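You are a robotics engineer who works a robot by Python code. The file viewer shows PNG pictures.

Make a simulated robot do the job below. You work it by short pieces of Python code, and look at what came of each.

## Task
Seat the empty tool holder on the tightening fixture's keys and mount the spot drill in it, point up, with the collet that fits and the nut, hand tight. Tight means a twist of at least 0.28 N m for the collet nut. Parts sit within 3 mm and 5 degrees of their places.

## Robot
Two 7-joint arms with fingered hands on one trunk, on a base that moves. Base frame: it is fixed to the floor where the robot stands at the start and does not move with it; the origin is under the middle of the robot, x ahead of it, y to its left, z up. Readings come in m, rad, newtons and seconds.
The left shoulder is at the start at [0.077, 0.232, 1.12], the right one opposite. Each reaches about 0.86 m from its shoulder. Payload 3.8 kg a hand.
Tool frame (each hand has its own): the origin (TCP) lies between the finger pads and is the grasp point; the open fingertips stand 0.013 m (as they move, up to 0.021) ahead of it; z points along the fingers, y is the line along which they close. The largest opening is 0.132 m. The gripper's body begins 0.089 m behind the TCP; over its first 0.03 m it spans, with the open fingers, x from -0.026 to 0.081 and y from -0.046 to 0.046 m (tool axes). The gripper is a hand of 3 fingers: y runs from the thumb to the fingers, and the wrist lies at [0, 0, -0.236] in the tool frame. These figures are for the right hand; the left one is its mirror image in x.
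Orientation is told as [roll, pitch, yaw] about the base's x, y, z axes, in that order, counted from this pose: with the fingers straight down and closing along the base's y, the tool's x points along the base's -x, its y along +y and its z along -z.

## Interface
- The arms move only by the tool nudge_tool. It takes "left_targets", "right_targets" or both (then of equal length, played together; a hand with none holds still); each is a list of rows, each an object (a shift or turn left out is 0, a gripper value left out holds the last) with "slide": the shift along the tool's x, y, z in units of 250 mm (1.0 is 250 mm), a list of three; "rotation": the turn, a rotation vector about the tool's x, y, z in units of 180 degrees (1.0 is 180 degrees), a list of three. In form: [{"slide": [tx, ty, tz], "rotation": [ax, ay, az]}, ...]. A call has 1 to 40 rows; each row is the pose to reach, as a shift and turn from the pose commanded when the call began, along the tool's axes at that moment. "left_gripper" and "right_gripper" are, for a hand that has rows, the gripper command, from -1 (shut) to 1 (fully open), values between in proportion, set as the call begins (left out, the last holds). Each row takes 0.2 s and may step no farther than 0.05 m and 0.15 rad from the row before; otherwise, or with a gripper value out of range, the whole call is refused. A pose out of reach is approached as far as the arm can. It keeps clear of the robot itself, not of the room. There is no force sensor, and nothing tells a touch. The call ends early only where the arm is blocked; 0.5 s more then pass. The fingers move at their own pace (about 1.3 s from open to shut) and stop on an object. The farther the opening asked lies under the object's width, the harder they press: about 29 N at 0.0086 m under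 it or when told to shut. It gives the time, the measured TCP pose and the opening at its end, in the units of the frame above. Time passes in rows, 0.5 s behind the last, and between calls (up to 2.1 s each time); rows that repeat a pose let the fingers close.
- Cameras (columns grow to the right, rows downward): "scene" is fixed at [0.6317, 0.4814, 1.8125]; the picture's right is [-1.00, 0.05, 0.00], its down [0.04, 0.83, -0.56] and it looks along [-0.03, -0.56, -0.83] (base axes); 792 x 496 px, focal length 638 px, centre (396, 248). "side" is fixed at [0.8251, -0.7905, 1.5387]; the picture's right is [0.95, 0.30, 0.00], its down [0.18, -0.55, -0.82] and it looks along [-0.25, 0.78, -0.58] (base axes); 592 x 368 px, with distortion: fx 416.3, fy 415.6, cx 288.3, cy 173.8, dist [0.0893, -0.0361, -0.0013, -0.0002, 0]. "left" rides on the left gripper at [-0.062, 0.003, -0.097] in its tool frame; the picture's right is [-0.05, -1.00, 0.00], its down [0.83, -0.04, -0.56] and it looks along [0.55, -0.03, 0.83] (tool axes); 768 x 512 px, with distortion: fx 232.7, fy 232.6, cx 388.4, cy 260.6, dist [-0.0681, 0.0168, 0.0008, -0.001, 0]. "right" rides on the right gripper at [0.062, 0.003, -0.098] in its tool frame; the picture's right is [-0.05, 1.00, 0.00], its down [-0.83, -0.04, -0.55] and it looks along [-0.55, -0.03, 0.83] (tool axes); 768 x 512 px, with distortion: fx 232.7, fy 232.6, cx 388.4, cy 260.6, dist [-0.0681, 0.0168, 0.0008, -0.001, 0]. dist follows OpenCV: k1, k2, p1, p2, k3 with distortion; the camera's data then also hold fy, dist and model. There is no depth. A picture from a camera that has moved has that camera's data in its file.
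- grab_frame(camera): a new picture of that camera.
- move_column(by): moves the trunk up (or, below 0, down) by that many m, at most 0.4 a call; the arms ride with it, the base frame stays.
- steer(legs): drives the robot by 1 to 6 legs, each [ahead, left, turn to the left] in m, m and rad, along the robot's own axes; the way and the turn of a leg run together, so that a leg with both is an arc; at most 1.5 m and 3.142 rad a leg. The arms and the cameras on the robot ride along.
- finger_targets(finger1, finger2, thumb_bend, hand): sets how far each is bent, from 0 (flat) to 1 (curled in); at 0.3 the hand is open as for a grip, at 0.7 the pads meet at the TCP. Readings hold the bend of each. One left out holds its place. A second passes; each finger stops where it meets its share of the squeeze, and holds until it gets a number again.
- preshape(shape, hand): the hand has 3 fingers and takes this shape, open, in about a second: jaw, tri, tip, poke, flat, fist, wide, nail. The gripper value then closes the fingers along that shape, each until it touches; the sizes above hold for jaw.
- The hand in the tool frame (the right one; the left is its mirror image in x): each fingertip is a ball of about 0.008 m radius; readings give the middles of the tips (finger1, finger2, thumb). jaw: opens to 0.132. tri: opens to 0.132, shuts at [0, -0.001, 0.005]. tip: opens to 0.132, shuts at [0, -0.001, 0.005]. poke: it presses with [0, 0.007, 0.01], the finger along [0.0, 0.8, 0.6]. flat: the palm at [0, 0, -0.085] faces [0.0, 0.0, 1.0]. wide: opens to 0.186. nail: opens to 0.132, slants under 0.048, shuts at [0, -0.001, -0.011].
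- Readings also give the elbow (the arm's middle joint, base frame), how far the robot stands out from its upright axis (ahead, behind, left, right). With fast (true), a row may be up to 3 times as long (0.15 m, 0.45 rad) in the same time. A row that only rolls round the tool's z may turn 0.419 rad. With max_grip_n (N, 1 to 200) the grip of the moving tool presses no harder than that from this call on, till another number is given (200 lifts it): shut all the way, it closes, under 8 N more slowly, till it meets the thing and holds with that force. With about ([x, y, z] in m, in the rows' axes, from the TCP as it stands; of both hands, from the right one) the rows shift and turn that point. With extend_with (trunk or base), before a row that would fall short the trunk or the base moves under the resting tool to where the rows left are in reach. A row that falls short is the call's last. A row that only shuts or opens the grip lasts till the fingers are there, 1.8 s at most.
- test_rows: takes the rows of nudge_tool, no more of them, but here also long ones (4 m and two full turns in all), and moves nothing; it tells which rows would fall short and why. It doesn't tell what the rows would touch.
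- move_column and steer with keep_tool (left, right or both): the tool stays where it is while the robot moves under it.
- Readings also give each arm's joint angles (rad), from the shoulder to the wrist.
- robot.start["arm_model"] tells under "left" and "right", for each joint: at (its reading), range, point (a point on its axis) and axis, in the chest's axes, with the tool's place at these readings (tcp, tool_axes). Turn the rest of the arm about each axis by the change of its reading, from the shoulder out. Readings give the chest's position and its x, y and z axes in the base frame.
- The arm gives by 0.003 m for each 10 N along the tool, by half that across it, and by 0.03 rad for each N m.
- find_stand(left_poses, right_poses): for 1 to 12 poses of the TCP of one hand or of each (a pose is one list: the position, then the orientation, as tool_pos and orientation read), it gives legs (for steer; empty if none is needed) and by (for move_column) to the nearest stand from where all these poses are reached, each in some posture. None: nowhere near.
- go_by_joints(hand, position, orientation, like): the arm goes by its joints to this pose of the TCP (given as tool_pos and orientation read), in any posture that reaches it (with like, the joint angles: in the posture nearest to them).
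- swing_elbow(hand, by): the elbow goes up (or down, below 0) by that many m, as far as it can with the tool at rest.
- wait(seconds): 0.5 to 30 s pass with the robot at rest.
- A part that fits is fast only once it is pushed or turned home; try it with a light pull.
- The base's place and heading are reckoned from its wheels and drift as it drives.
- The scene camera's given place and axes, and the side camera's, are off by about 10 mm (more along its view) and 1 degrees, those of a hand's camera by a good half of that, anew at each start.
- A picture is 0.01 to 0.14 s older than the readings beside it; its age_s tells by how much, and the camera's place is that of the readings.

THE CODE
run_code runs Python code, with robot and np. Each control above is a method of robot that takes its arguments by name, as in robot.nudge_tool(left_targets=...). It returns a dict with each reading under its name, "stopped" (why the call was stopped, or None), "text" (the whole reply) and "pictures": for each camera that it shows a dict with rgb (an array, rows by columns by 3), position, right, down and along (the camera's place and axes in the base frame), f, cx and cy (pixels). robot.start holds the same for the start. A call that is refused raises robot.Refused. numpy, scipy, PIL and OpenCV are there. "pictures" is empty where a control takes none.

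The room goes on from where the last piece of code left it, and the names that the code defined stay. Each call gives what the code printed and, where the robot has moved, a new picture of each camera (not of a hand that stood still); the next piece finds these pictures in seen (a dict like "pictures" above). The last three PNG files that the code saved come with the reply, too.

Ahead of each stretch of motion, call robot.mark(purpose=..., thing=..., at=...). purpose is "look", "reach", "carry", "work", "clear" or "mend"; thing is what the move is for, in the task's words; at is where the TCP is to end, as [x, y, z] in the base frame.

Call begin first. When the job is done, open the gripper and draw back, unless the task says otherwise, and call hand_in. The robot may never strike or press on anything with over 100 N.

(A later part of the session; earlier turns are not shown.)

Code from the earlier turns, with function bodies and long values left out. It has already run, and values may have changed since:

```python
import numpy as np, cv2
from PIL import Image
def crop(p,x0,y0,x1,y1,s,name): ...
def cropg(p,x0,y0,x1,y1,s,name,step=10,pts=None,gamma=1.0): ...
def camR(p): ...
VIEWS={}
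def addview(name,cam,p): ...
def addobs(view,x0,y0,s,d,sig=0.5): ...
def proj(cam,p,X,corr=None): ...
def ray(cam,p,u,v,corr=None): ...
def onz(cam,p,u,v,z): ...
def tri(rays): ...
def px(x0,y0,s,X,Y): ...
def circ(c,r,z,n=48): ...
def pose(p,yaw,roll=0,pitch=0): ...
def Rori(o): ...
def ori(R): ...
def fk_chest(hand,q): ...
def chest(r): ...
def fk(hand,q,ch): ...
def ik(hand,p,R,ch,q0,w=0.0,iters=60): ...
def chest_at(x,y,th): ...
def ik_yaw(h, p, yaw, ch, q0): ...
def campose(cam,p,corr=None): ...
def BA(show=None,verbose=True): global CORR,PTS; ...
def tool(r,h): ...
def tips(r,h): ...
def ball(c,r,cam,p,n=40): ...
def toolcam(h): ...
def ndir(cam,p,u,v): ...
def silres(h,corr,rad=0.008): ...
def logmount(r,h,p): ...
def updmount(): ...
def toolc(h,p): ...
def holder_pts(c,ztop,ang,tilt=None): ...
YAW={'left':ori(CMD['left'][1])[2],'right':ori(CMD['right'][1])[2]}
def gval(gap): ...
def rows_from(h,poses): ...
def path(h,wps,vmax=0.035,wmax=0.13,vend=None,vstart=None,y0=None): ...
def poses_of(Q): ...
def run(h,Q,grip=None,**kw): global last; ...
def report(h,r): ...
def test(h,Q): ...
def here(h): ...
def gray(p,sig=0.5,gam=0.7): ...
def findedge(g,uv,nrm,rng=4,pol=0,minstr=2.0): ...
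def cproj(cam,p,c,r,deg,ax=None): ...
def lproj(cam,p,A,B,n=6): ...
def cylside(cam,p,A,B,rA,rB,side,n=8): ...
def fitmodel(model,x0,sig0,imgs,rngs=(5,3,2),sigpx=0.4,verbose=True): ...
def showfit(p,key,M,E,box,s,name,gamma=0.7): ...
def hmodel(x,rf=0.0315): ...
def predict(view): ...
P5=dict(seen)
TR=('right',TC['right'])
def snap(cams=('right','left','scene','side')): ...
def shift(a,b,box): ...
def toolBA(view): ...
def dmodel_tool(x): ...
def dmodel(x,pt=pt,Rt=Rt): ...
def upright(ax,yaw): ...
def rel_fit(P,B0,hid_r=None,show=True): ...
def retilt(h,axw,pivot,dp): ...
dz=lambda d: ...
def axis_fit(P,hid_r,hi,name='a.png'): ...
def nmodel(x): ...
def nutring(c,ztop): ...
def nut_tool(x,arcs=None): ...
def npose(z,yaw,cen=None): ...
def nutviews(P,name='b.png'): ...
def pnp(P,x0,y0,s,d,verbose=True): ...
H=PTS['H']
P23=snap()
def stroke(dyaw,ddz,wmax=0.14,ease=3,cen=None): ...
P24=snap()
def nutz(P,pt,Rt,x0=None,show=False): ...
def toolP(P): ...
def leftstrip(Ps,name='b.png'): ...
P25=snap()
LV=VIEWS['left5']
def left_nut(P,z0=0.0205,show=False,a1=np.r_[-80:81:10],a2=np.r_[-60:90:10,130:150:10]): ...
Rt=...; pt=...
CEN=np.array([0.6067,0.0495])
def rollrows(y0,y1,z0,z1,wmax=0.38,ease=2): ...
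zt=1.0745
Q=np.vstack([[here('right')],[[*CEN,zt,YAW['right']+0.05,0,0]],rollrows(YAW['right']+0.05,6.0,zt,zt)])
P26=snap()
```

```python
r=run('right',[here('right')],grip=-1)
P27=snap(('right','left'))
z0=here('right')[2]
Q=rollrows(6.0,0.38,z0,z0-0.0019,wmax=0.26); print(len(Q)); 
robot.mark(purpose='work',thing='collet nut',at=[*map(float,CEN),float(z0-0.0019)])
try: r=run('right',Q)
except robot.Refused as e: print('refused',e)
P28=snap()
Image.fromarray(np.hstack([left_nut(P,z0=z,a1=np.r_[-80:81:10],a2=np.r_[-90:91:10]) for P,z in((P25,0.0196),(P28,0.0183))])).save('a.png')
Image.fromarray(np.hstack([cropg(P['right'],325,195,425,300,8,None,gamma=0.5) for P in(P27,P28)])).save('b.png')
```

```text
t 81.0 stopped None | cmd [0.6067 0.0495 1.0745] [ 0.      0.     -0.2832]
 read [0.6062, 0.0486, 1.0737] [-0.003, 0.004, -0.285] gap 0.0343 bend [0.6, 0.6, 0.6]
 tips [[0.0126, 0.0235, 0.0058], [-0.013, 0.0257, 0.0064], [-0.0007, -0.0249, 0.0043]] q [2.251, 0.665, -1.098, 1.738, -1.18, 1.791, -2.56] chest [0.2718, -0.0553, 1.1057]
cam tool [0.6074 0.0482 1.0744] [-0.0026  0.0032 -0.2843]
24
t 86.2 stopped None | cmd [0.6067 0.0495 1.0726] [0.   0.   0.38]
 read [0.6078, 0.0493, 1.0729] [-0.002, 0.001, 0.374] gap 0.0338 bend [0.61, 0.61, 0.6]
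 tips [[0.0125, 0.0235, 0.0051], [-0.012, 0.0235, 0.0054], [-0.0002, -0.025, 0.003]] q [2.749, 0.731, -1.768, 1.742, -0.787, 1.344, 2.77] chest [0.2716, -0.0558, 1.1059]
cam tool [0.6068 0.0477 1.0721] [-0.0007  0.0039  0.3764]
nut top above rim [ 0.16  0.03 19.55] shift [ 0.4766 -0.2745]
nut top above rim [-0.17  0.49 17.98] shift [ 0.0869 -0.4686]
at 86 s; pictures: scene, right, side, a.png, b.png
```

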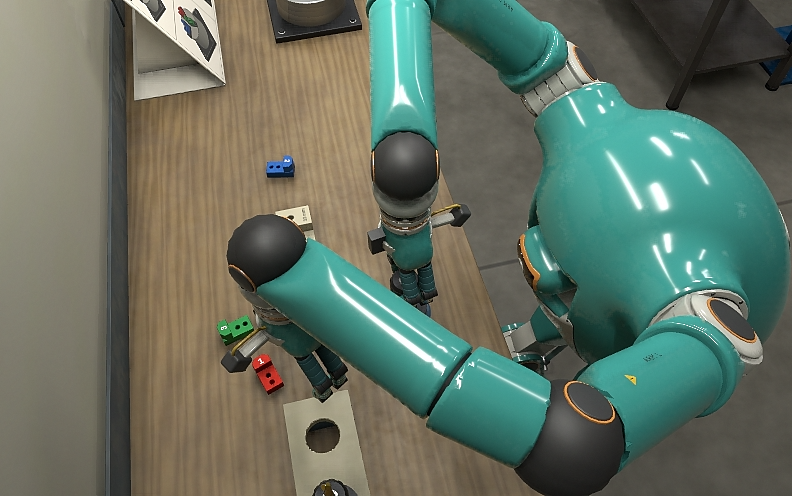

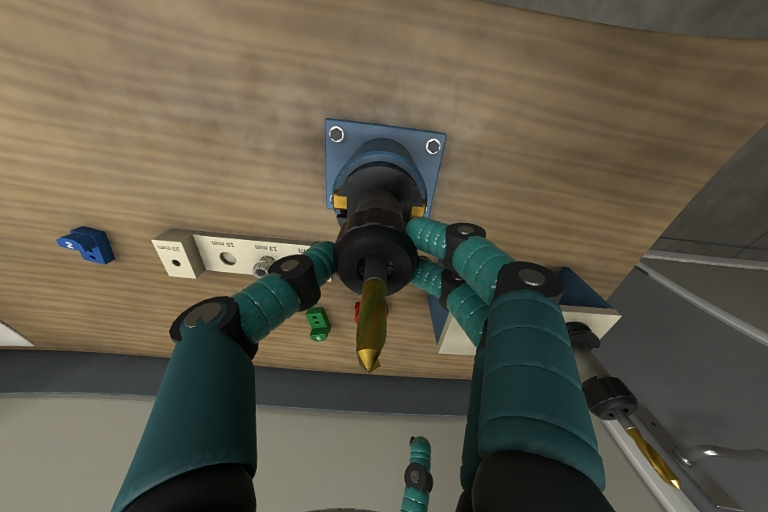

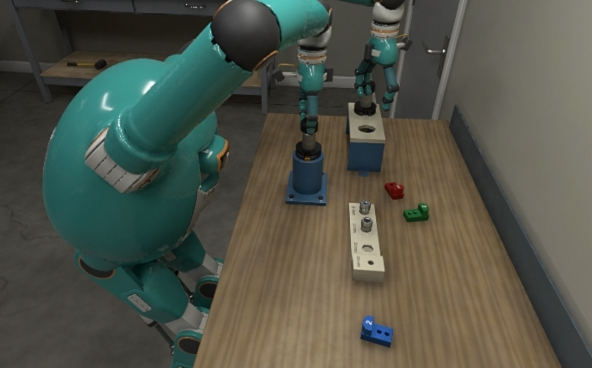

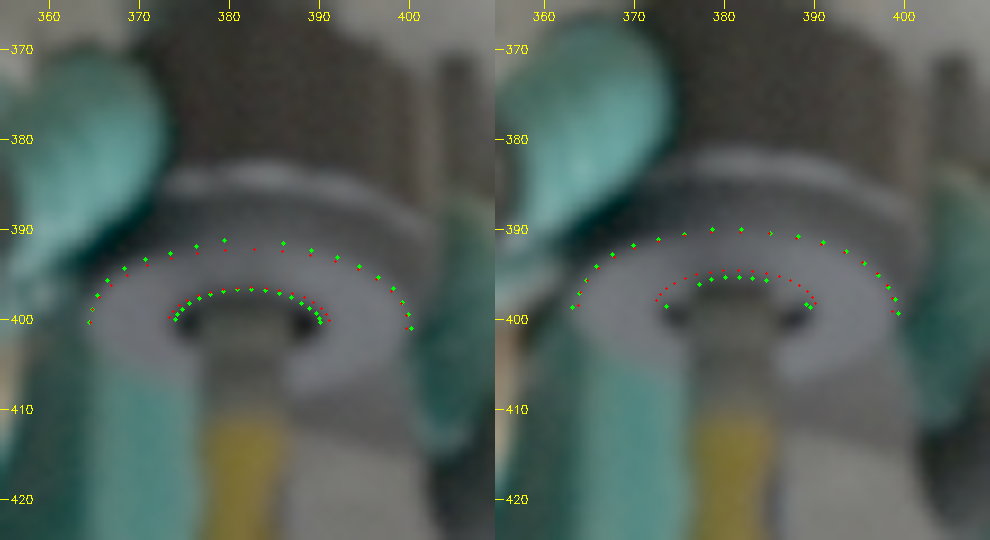

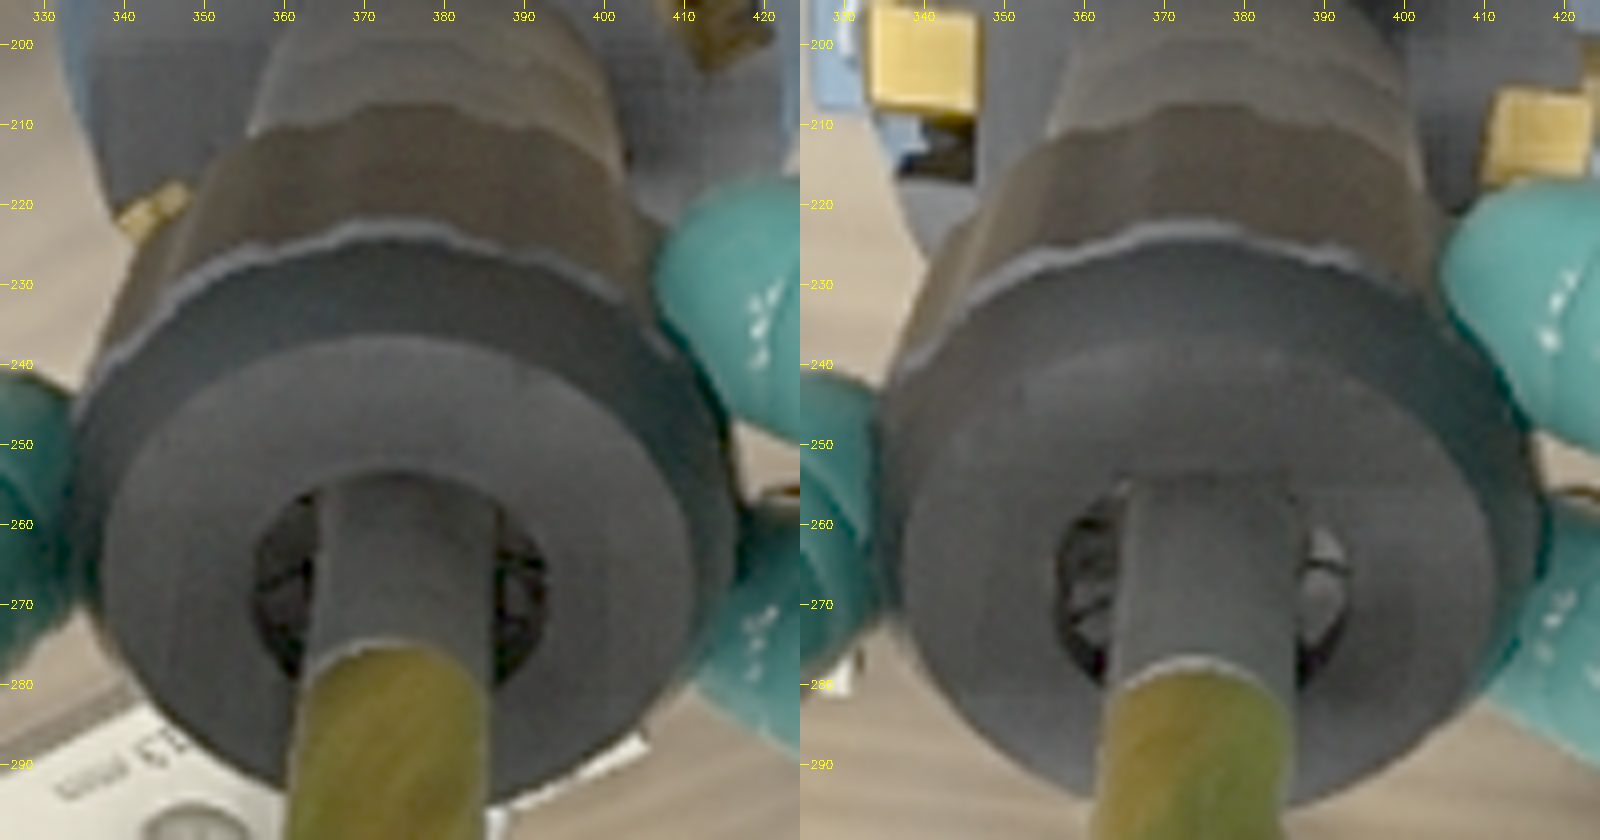

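```python
def windback(y1,zt):
    Q=np.vstack([[here('right')],rollrows(YAW['right'],y1,here('right')[2],zt)])
    robot.mark(purpose='work',thing='collet nut',at=[*map(float,CEN),float(zt)])
    run('right',Q,grip=gval(0.052))
    run('right',[here('right')],grip=-1)
windback(6.0,1.0735)
P29=snap(('right','left'))
z0=here('right')[2]
Q=rollrows(6.0,0.38,z0,z0-0.0017,wmax=0.26)
robot.mark(purpose='work',thing='collet nut',at=[*map(float,CEN),float(z0-0.0017)])
r=run('right',Q)
P30=snap()
Image.fromarray(np.hstack([left_nut(P,z0=z,a1=np.r_[-80:81:10],a2=np.r_[-90:91:10]) for P,z in((P28,0.0181),(P30,0.0168))])).save('a.png')
Image.fromarray(np.hstack([cropg(P['right'],325,195,425,300,8,None,gamma=0.5) for P in(P29,P30)])).save('b.png')
```

```text
t 91.1 stopped None | cmd [0.6067 0.0495 1.0735] [ 0.      0.     -0.2832]
 read [0.6071, 0.0487, 1.0737] [-0.001, 0.002, -0.281] gap 0.0524 bend [0.55, 0.54, 0.54]
 tips [[0.0128, 0.0332, 0.005], [-0.0115, 0.0338, 0.0049], [0.0001, -0.0349, 0.0048]] q [2.279, 0.679, -1.138, 1.738, -1.159, 1.759, -2.58] chest [0.2716, -0.0553, 1.1058]
t 92.8 stopped None | cmd [0.6067 0.0495 1.0735] [ 0.      0.     -0.2832]
 read [0.6074, 0.0481, 1.0739] [-0.001, 0.002, -0.283] gap 0.0339 bend [0.6, 0.61, 0.6]
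 tips [[0.0113, 0.0243, 0.0045], [-0.0116, 0.0223, 0.0052], [0.0006, -0.0248, 0.0035]] q [2.279, 0.679, -1.138, 1.74, -1.161, 1.759, -2.576] chest [0.2719, -0.0554, 1.1056]
cam tool [0.6077 0.0479 1.0736] [-0.0014  0.0011 -0.2836]
t 98.0 stopped None | cmd [0.6067 0.0495 1.0718] [0.   0.   0.38]
 read [0.6082, 0.0492, 1.0719] [-0.002, -0.003, 0.378] gap 0.0339 bend [0.6, 0.61, 0.6]
 tips [[0.0113, 0.0243, 0.0045], [-0.0116, 0.0223, 0.0052], [0.0006, -0.0248, 0.0035]] q [2.742, 0.735, -1.763, 1.751, -0.799, 1.339, 2.777] chest [0.2712, -0.0548, 1.1072]
cam tool [0.6079 0.0488 1.0716] [ 0.0004 -0.004   0.3761]
nut top above rim [-0.17  0.49 17.98] shift [ 0.0869 -0.4686]
nut top above rim [-0.21  0.55 17.13] shift [-0.279   0.4399]
at 98 s; pictures: scene, side, a.png, b.png
```

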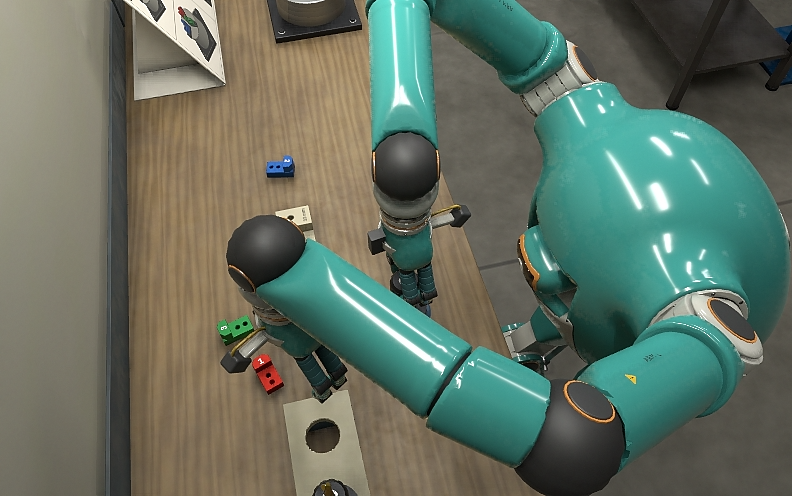

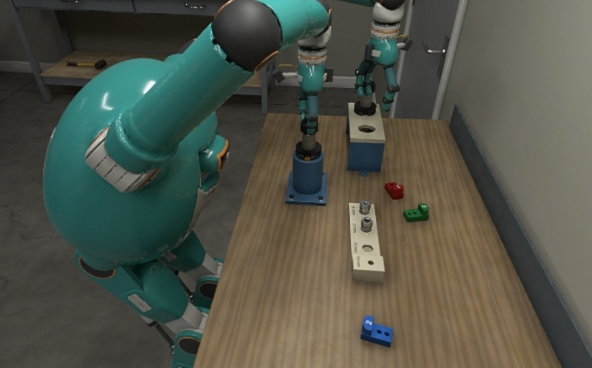

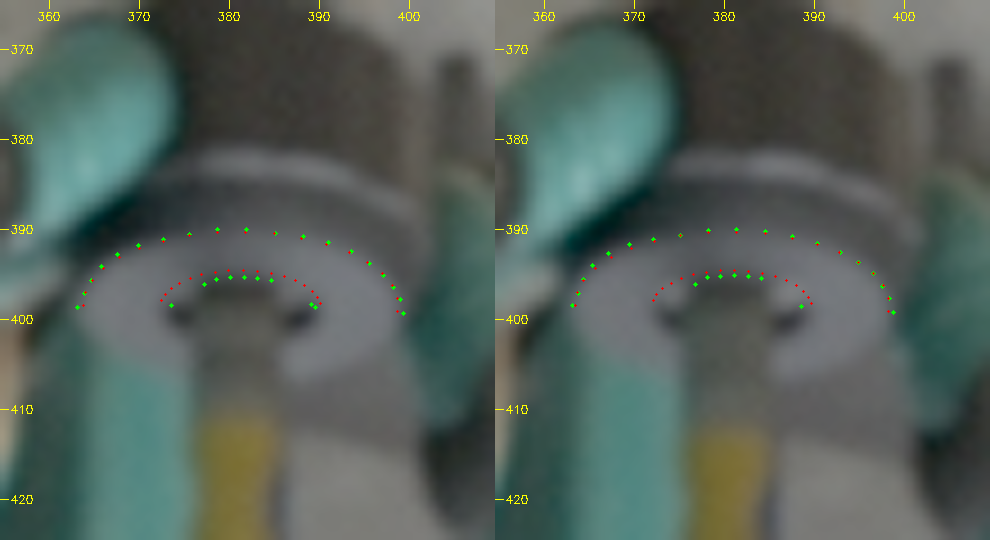

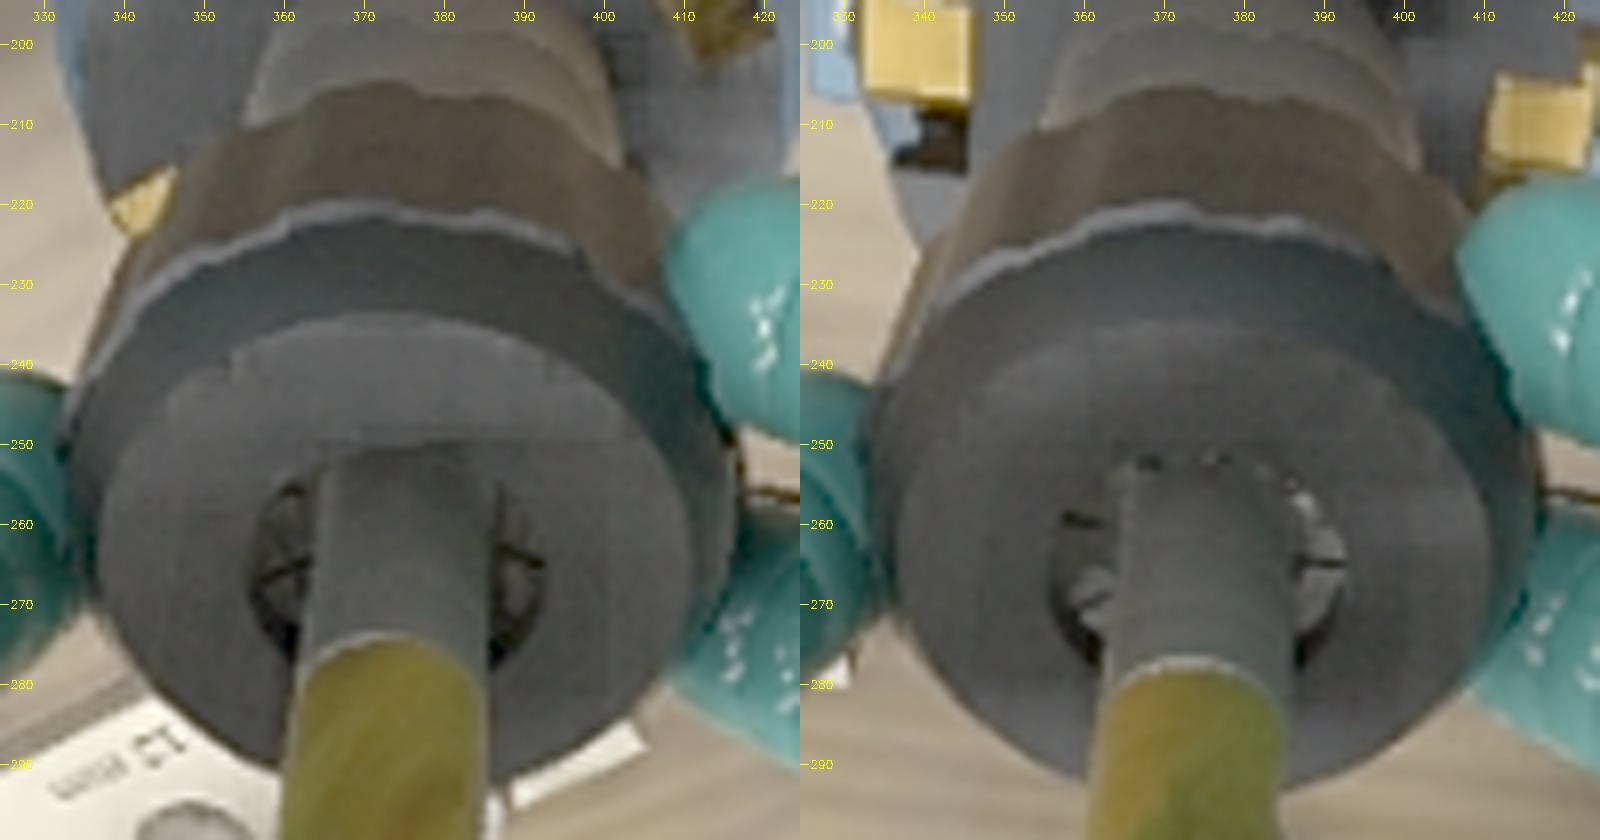

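```python
def phase(P,zt=-0.0065):
    A=(np.r_[80:111:10,250:281:10],np.r_[-56:57:8,120:150:6,210:240:6],np.arange(-30,31,3))
    g=gray(P['right'],0.4,0.5)
    x,M,E=fitmodel(lambda x:nut_tool(x,A),[0,0,zt,0,0,0.0238],[.002,.002,.002,.005,.005,.0002],{'i':g},rngs=(4,2,1.5),verbose=False)
    ax=np.array([x[3],x[4],1.]); deg=np.arange(-38,38.1,1.0)
    uv,n=cproj(*TR,x[:3]+ax*x[5],0.0208,deg,ax); e,ok=findedge(g,uv,n,2.5,1,1.0); d=((e-uv)*n).sum(1)
    t=np.radians(deg); A_=np.stack([np.cos(12*t),np.sin(12*t),t*0+1,t,t*t],1)
    c=np.linalg.lstsq(A_[ok],d[ok],rcond=None)[0]
    return round(float(np.degrees(np.arctan2(c[1],c[0]))/12),1),round(float(np.hypot(c[0],c[1])),2),np.round(x[:3]*1e3,1).tolist()
for nm,P in dict(P23=P23,P24=P24,P25=P25,P27=P27,P28=P28,P29=P29,P30=P30).items(): print(nm,phase(P))
windback(6.0,1.0718)
P31=snap(('right','left')); print(phase(P31))
def turn(dy,wmax=0.22,pitch=0.0016):
    z0=here('right')[2]; z1=z0-abs(dy)/(2*np.pi)*pitch
    Q=rollrows(YAW['right'],YAW['right']-dy,z0,z1,wmax=wmax)
    robot.mark(purpose='work',thing='collet nut',at=[*map(float,CEN),float(z1)])
    return run('right',Q)
r=turn(1.83)
P32=snap(('right','left')); print(phase(P32))
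Image.fromarray(np.hstack([cropg(P['right'],325,195,425,300,8,None,gamma=0.5) for P in(P31,P32)])).save('b.png')
```

```text
P23 (12.0, 0.81, [-1.3, 1.1, -7.9])
P24 (12.6, 0.75, [-1.2, 0.9, -8.6])
P25 (11.0, 0.83, [-1.6, 0.8, -8.4])
P27 (3.8, 0.72, [0.1, 0.6, -8.6])
P28 (2.0, 0.78, [0.4, 0.6, -9.3])
P29 (-5.0, 0.65, [1.1, 0.5, -8.2])
P30 (-5.3, 0.75, [1.1, 0.5, -8.6])
t 102.8 stopped None | cmd [0.6067 0.0495 1.0718] [ 0.      0.     -0.2832]
 read [0.6066, 0.0491, 1.0715] [0.003, 0.003, -0.278] gap 0.0517 bend [0.55, 0.55, 0.54]
 tips [[0.0121, 0.0329, 0.005], [-0.012, 0.0335, 0.0047], [-0.0004, -0.0353, 0.005]] q [2.253, 0.66, -1.075, 1.738, -1.187, 1.806, -2.557] chest [0.273, -0.0553, 1.1018]
t 104.3 stopped None | cmd [0.6067 0.0495 1.0718] [ 0.      0.     -0.2832]
 read [0.6063, 0.049, 1.0723] [0.003, 0.002, -0.281] gap 0.0345 bend [0.6, 0.61, 0.59]
 tips [[0.0128, 0.0238, 0.0055], [-0.0119, 0.0238, 0.0052], [0.0002, -0.0254, 0.0043]] q [2.253, 0.661, -1.075, 1.742, -1.187, 1.806, -2.553] chest [0.2731, -0.0555, 1.1018]
cam tool [0.6058 0.0483 1.0719] [ 0.0038  0.0025 -0.28  ]
(-11.9, 0.72, [0.5, 0.3, -8.6])
t 106.7 stopped None | cmd [0.6067 0.0495 1.0713] [ 0.      0.     -2.1132]
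 read [0.6058, 0.051, 1.0733] [-0.001, 0.001, -2.115] gap 0.034 bend [0.6, 0.61, 0.59]
 tips [[0.0128, 0.0238, 0.0055], [-0.0119, 0.0238, 0.0052], [0.0002, -0.0254, 0.0043]] q [2.498, 0.74, -1.405, 1.745, -1.007, 1.567, -0.84] chest [0.2727, -0.055, 1.1016]
cam tool [0.6063 0.0494 1.0715] [ 0.0004  0.0015 -2.115 ]
(-11.8, 0.75, [0.8, 0.4, -9.0])
at 107 s; pictures: scene, right, side, b.png
```

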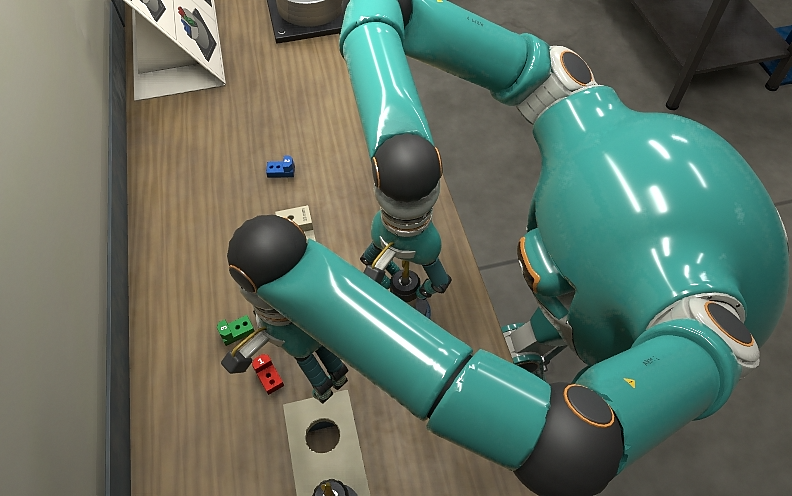

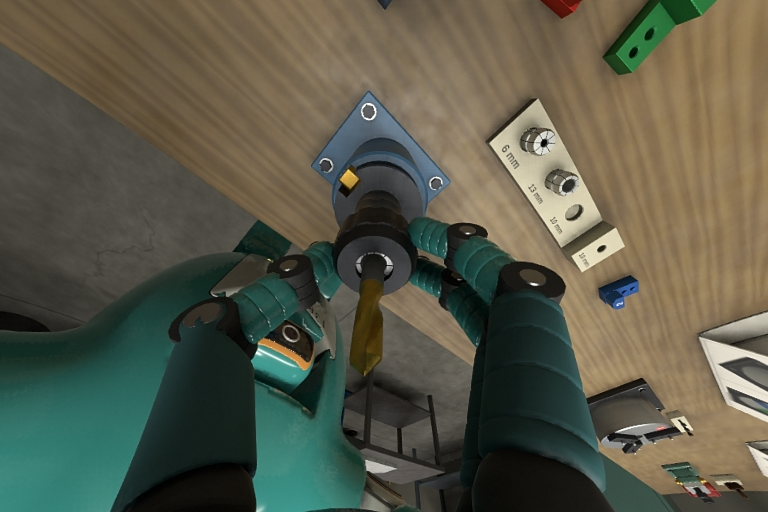

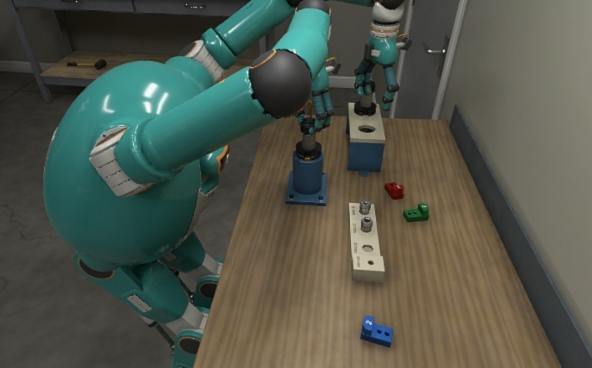

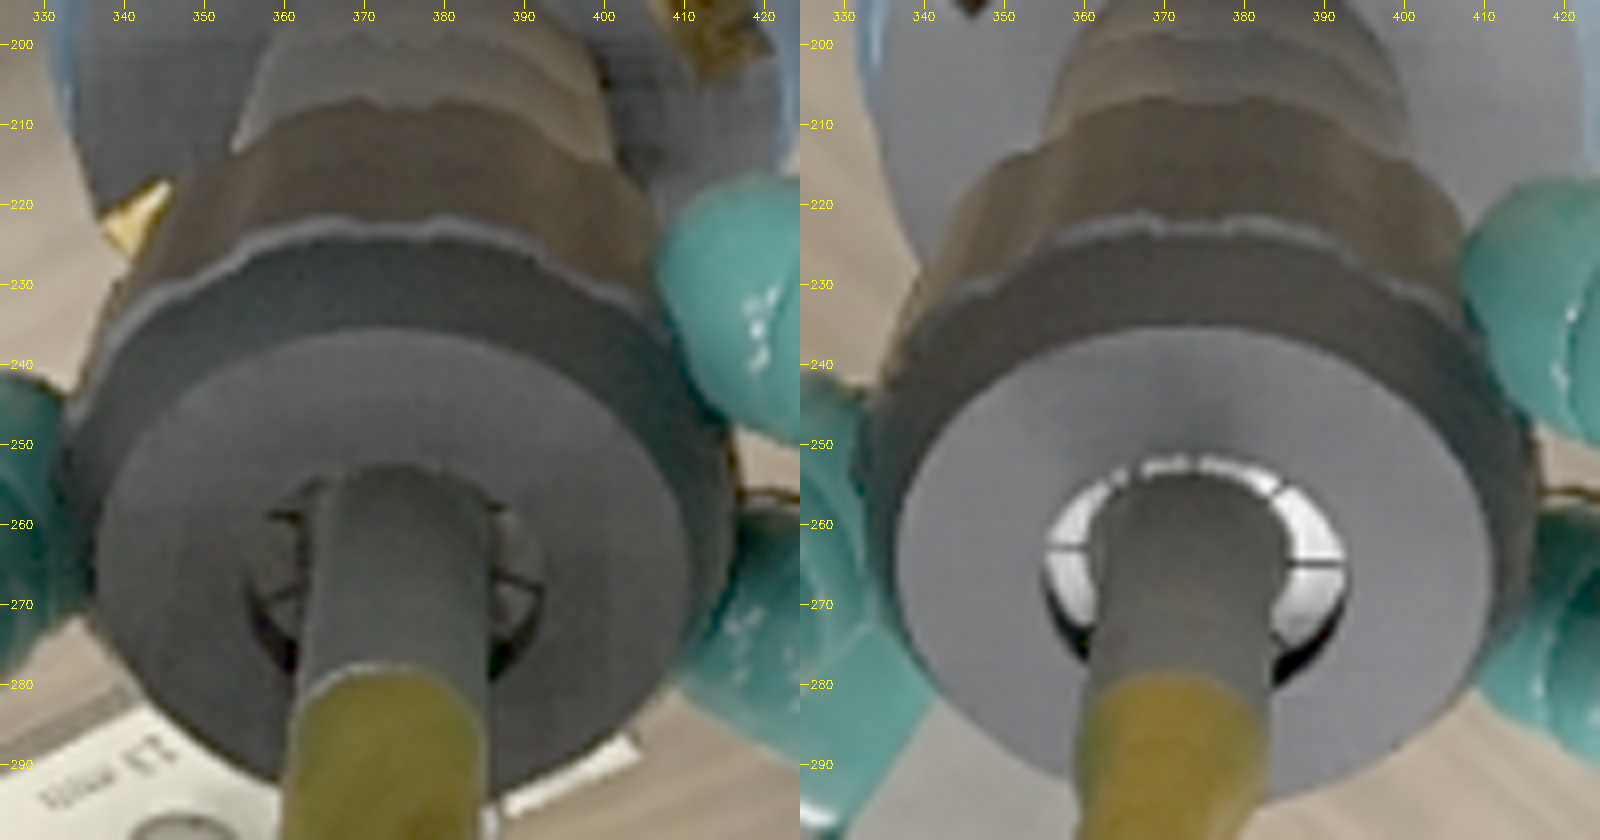

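```python
r=turn(1.83)
P33=snap(('right','left')); print(phase(P33))
Image.fromarray(np.hstack([cropg(P['right'],325,195,425,300,8,None,gamma=0.5) for P in(P32,P33)])).save('b.png')
```

```text
t 109.1 stopped None | cmd [0.6067 0.0495 1.0709] [0.   0.   2.34]
 read [0.608, 0.0486, 1.0701] [-0.005, 0.004, 2.354] gap 0.0335 bend [0.62, 0.6, 0.59]
 tips [[0.0124, 0.0208, 0.0042], [-0.012, 0.0249, 0.0054], [0.0002, -0.0254, 0.0043]] q [2.665, 0.752, -1.63, 1.747, -0.88, 1.428, 0.871] chest [0.2734, -0.0555, 1.1017]
cam tool [0.6088 0.0471 1.0709] [-0.0024  0.0046  2.3506]
(1.4, 0.64, [1.1, 0.5, -6.3])
at 109 s; pictures: scene, right, side, b.png
```

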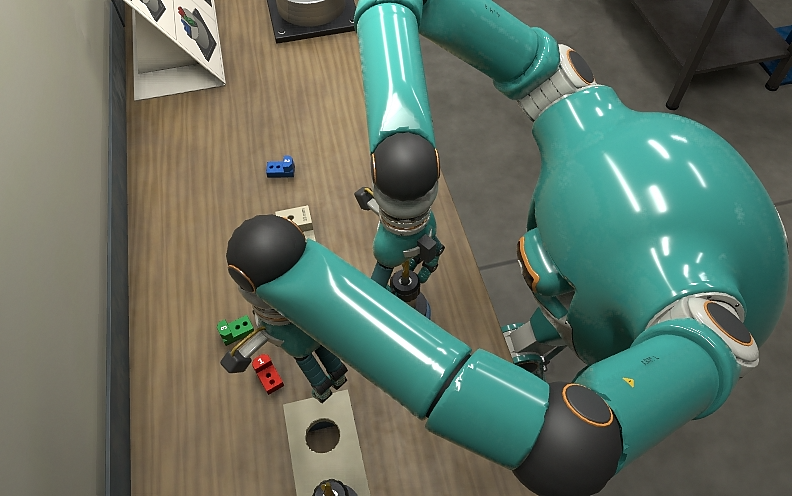

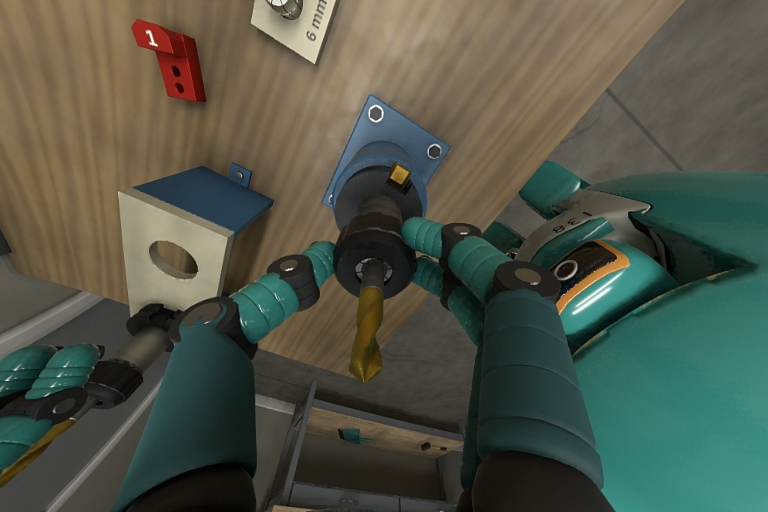

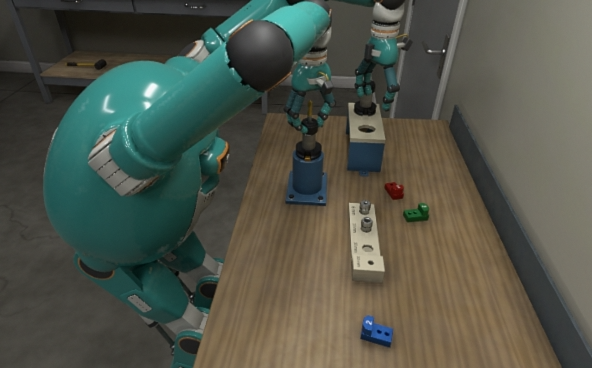

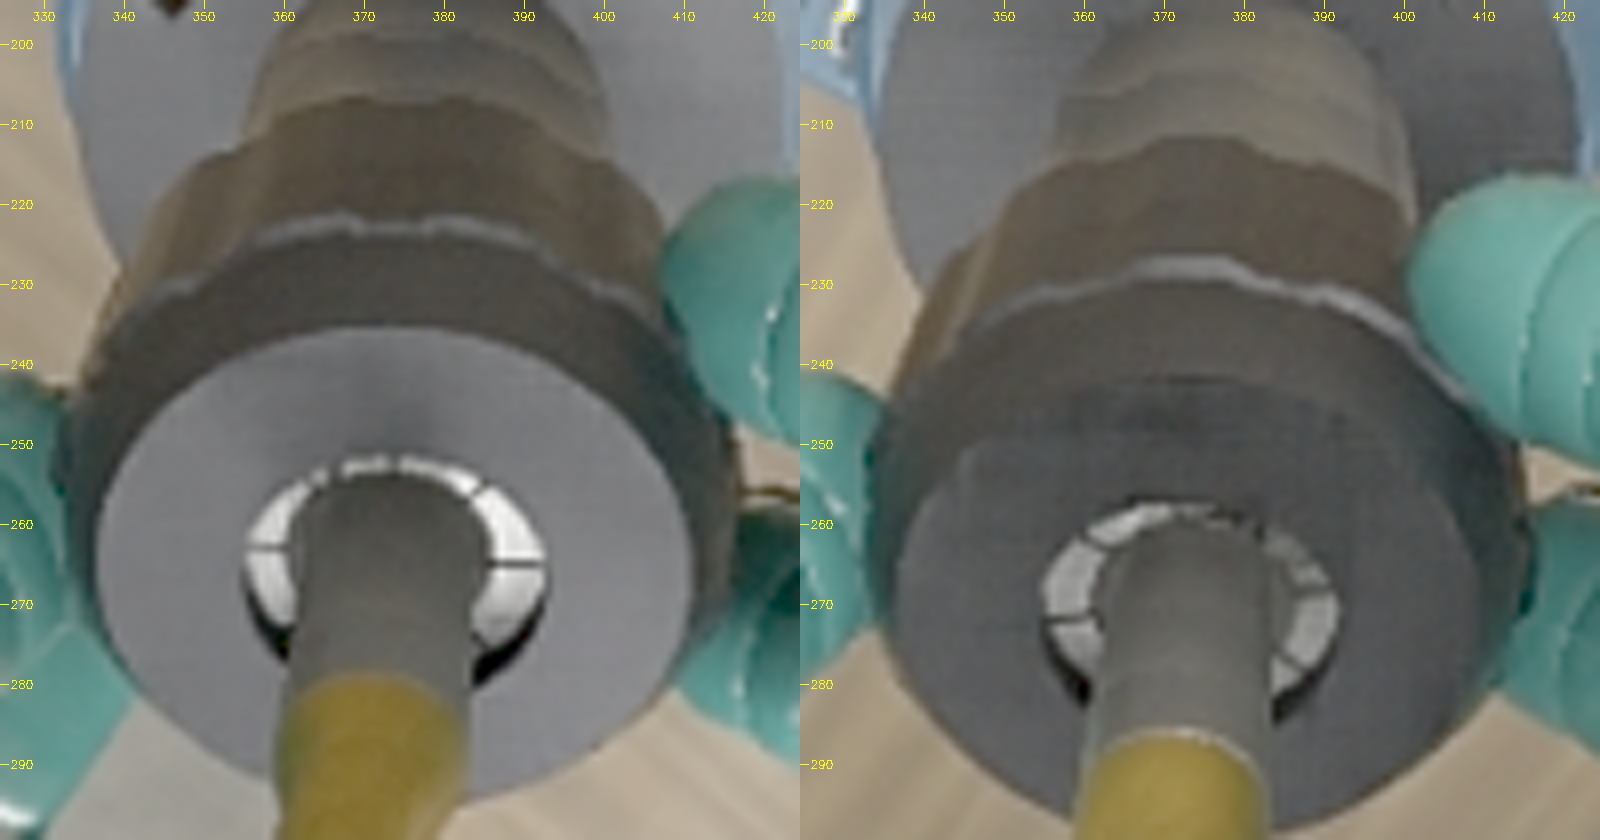

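```python
cropg(P33['right'],310,85,460,215,8,'a.png',gamma=0.7)
cropg(P33['right'],110,0,340,280,4,'b.png',gamma=0.8)
```

```text
at 109 s; pictures: a.png, b.png
```

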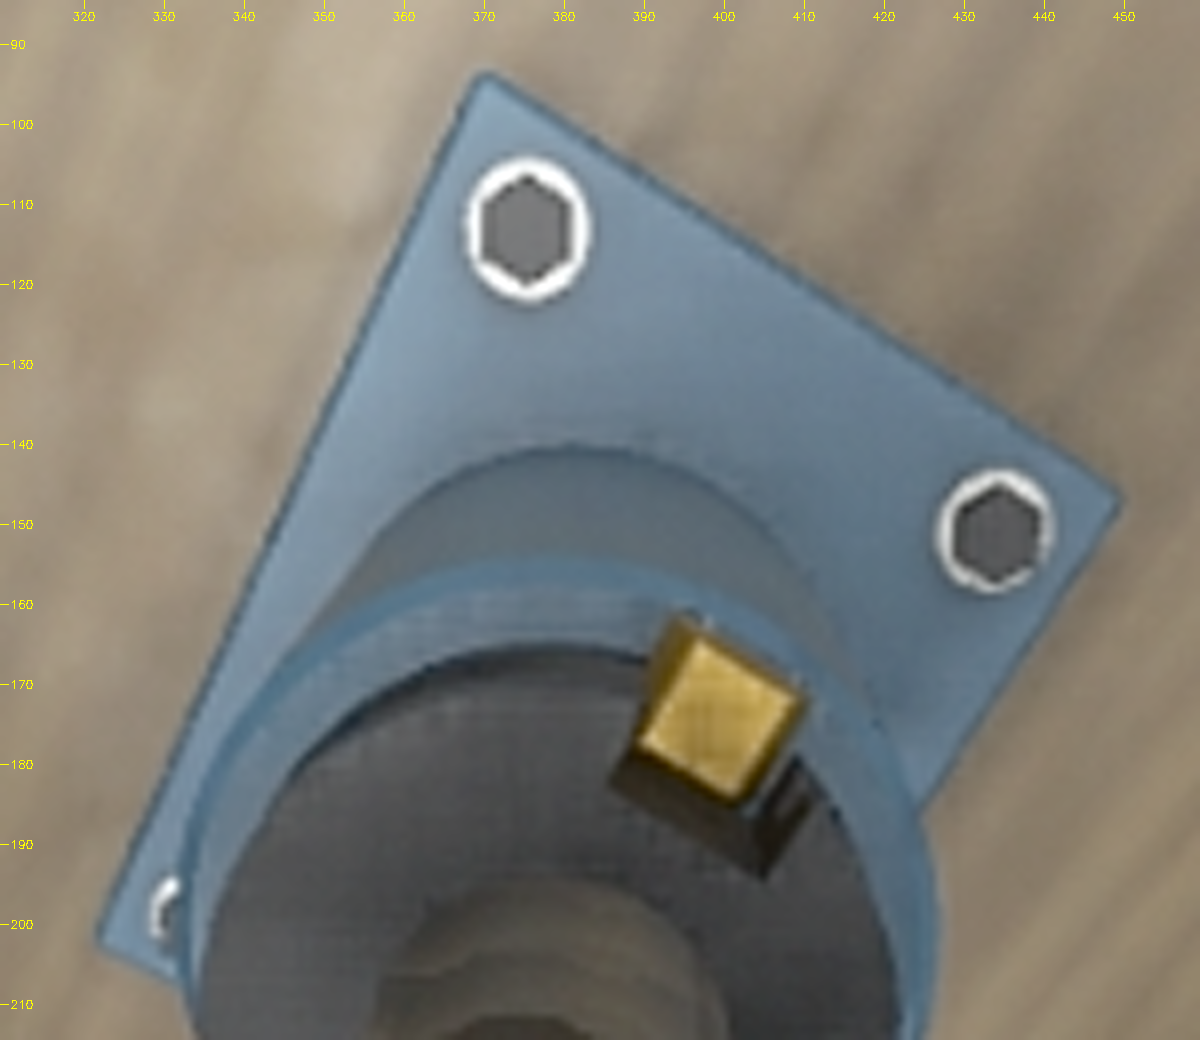

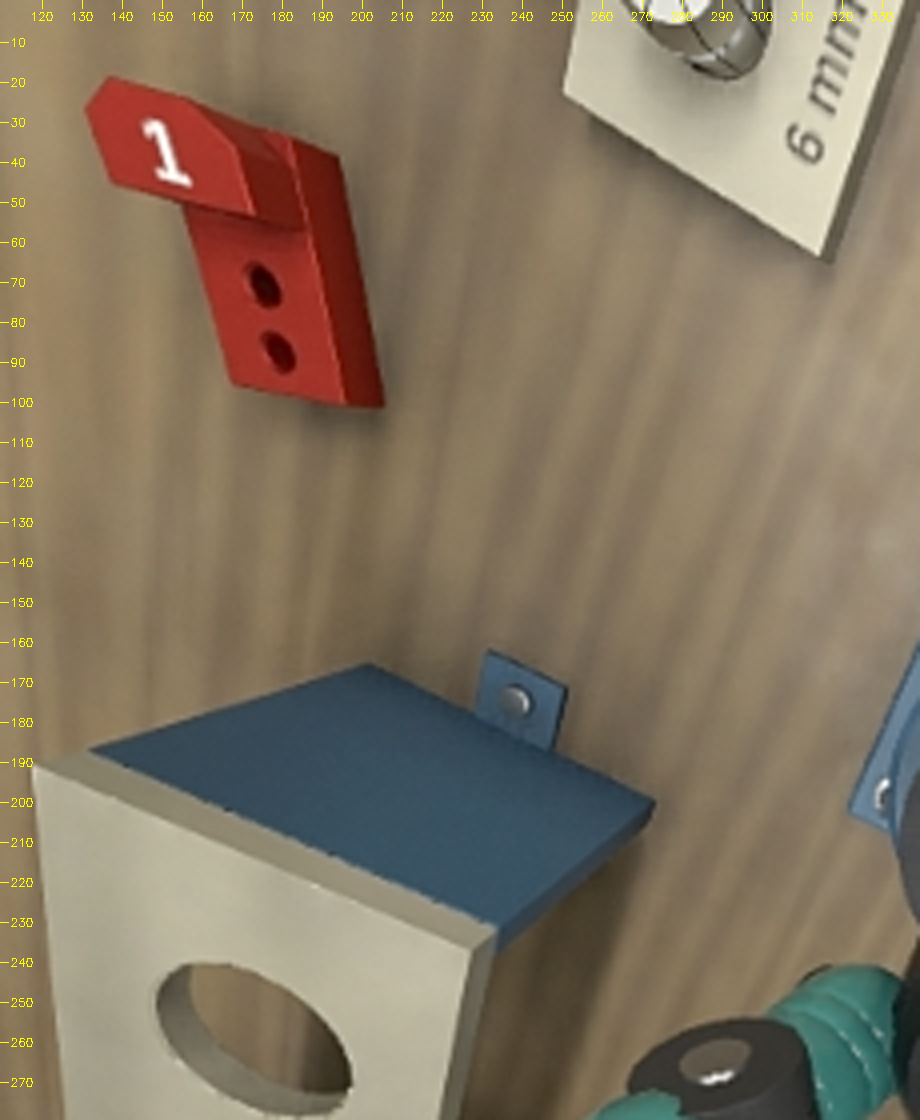

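```python
d={}
for k,(X,Y) in dict(bFR=(527,230),bNR=(997,535),pFR=(484,69),pNR=(1127,498),pFL=(96,943),keyR=(718,719)).items(): d[k]=tuple(np.array(px(310,85,8,X,Y))+0.5)
for k,(X,Y) in dict(rFL=(563,92),rNL=(821,257),sFR=(32,765),sNR=(471,949)).items(): d[k]=tuple(np.array(px(110,0,4,X,Y))+0.5)
pt,Rt=pnp(P33,0,0,1,d); print('yaw lag',ori(Rt)[2]-YAW['right'])
x33=nutz(P33,pt,Rt,x0=[-0.002,0.0003,-0.009,0,0,0.0238],show=True)
def phase2(P,x0):
    A=(np.r_[80:111:10,250:281:10],np.r_[-56:57:8,120:150:6,210:240:6],np.arange(-30,31,3))
    g=gray(P['right'],0.4,0.5)
    x,M,E=fitmodel(lambda x:nut_tool(x,A),x0,[.002,.002,.002,.005,.005,.0002],{'i':g},rngs=(3,2,1.5),verbose=False)
    ax=np.array([x[3],x[4],1.]); deg=np.arange(-38,30.1,1.0)
    uv,n=cproj(*TR,x[:3]+ax*x[5],0.0208,deg,ax); e,ok=findedge(g,uv,n,2.5,1,1.0); d=((e-uv)*n).sum(1)
    t=np.radians(deg); A_=np.stack([np.cos(12*t),np.sin(12*t),t*0+1,t,t*t],1)
    c=np.linalg.lstsq(A_[ok],d[ok],rcond=None)[0]
    return round(float(np.degrees(np.arctan2(c[1],c[0]))/12),1),round(float(np.hypot(c[0],c[1])),2),np.round(x[:3]*1e3,1).tolist()
print(phase2(P33,x33))
r=turn(0.2,wmax=0.06,pitch=0)
P34=snap(); print(phase2(P34,x33))
Image.fromarray(np.hstack([cropg(P['right'],325,195,425,305,8,None,gamma=0.5) for P in(P33,P34)])).save('b.png')
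```

```text
tool [0.6086 0.0477 1.0703] [-0.0036  0.0043  2.3519] minus cmd [ 0.0019 -0.0018 -0.0006] rms px 0.18646433622281422
yaw lag 0.011854199345803451
nut in tool [-0.0022 -0.0002 -0.0086 -0.0046 -0.0023] top-H [-0.0002  0.0001  0.0158] axis [ 0.0039  0.0044 -1.    ]
(2.9, 0.86, [-2.1, -0.1, -8.9])
t 110.4 stopped None | cmd [0.6067 0.0495 1.0709] [0.   0.   2.14]
 read [0.6079, 0.0484, 1.07] [0.002, 0.007, 2.154] gap 0.0334 bend [0.62, 0.6, 0.59]
 tips [[0.0124, 0.0208, 0.0042], [-0.012, 0.0249, 0.0054], [0.0005, -0.0246, 0.0038]] q [2.688, 0.749, -1.663, 1.744, -0.855, 1.414, 1.051] chest [0.2734, -0.0557, 1.1017]
cam tool [0.6078 0.0465 1.0717] [0.0004 0.0044 2.1519]
(0.0, 0.86, [-2.3, 0.1, -8.8])
at 110 s; pictures: scene, right, side, a.png, b.png
```

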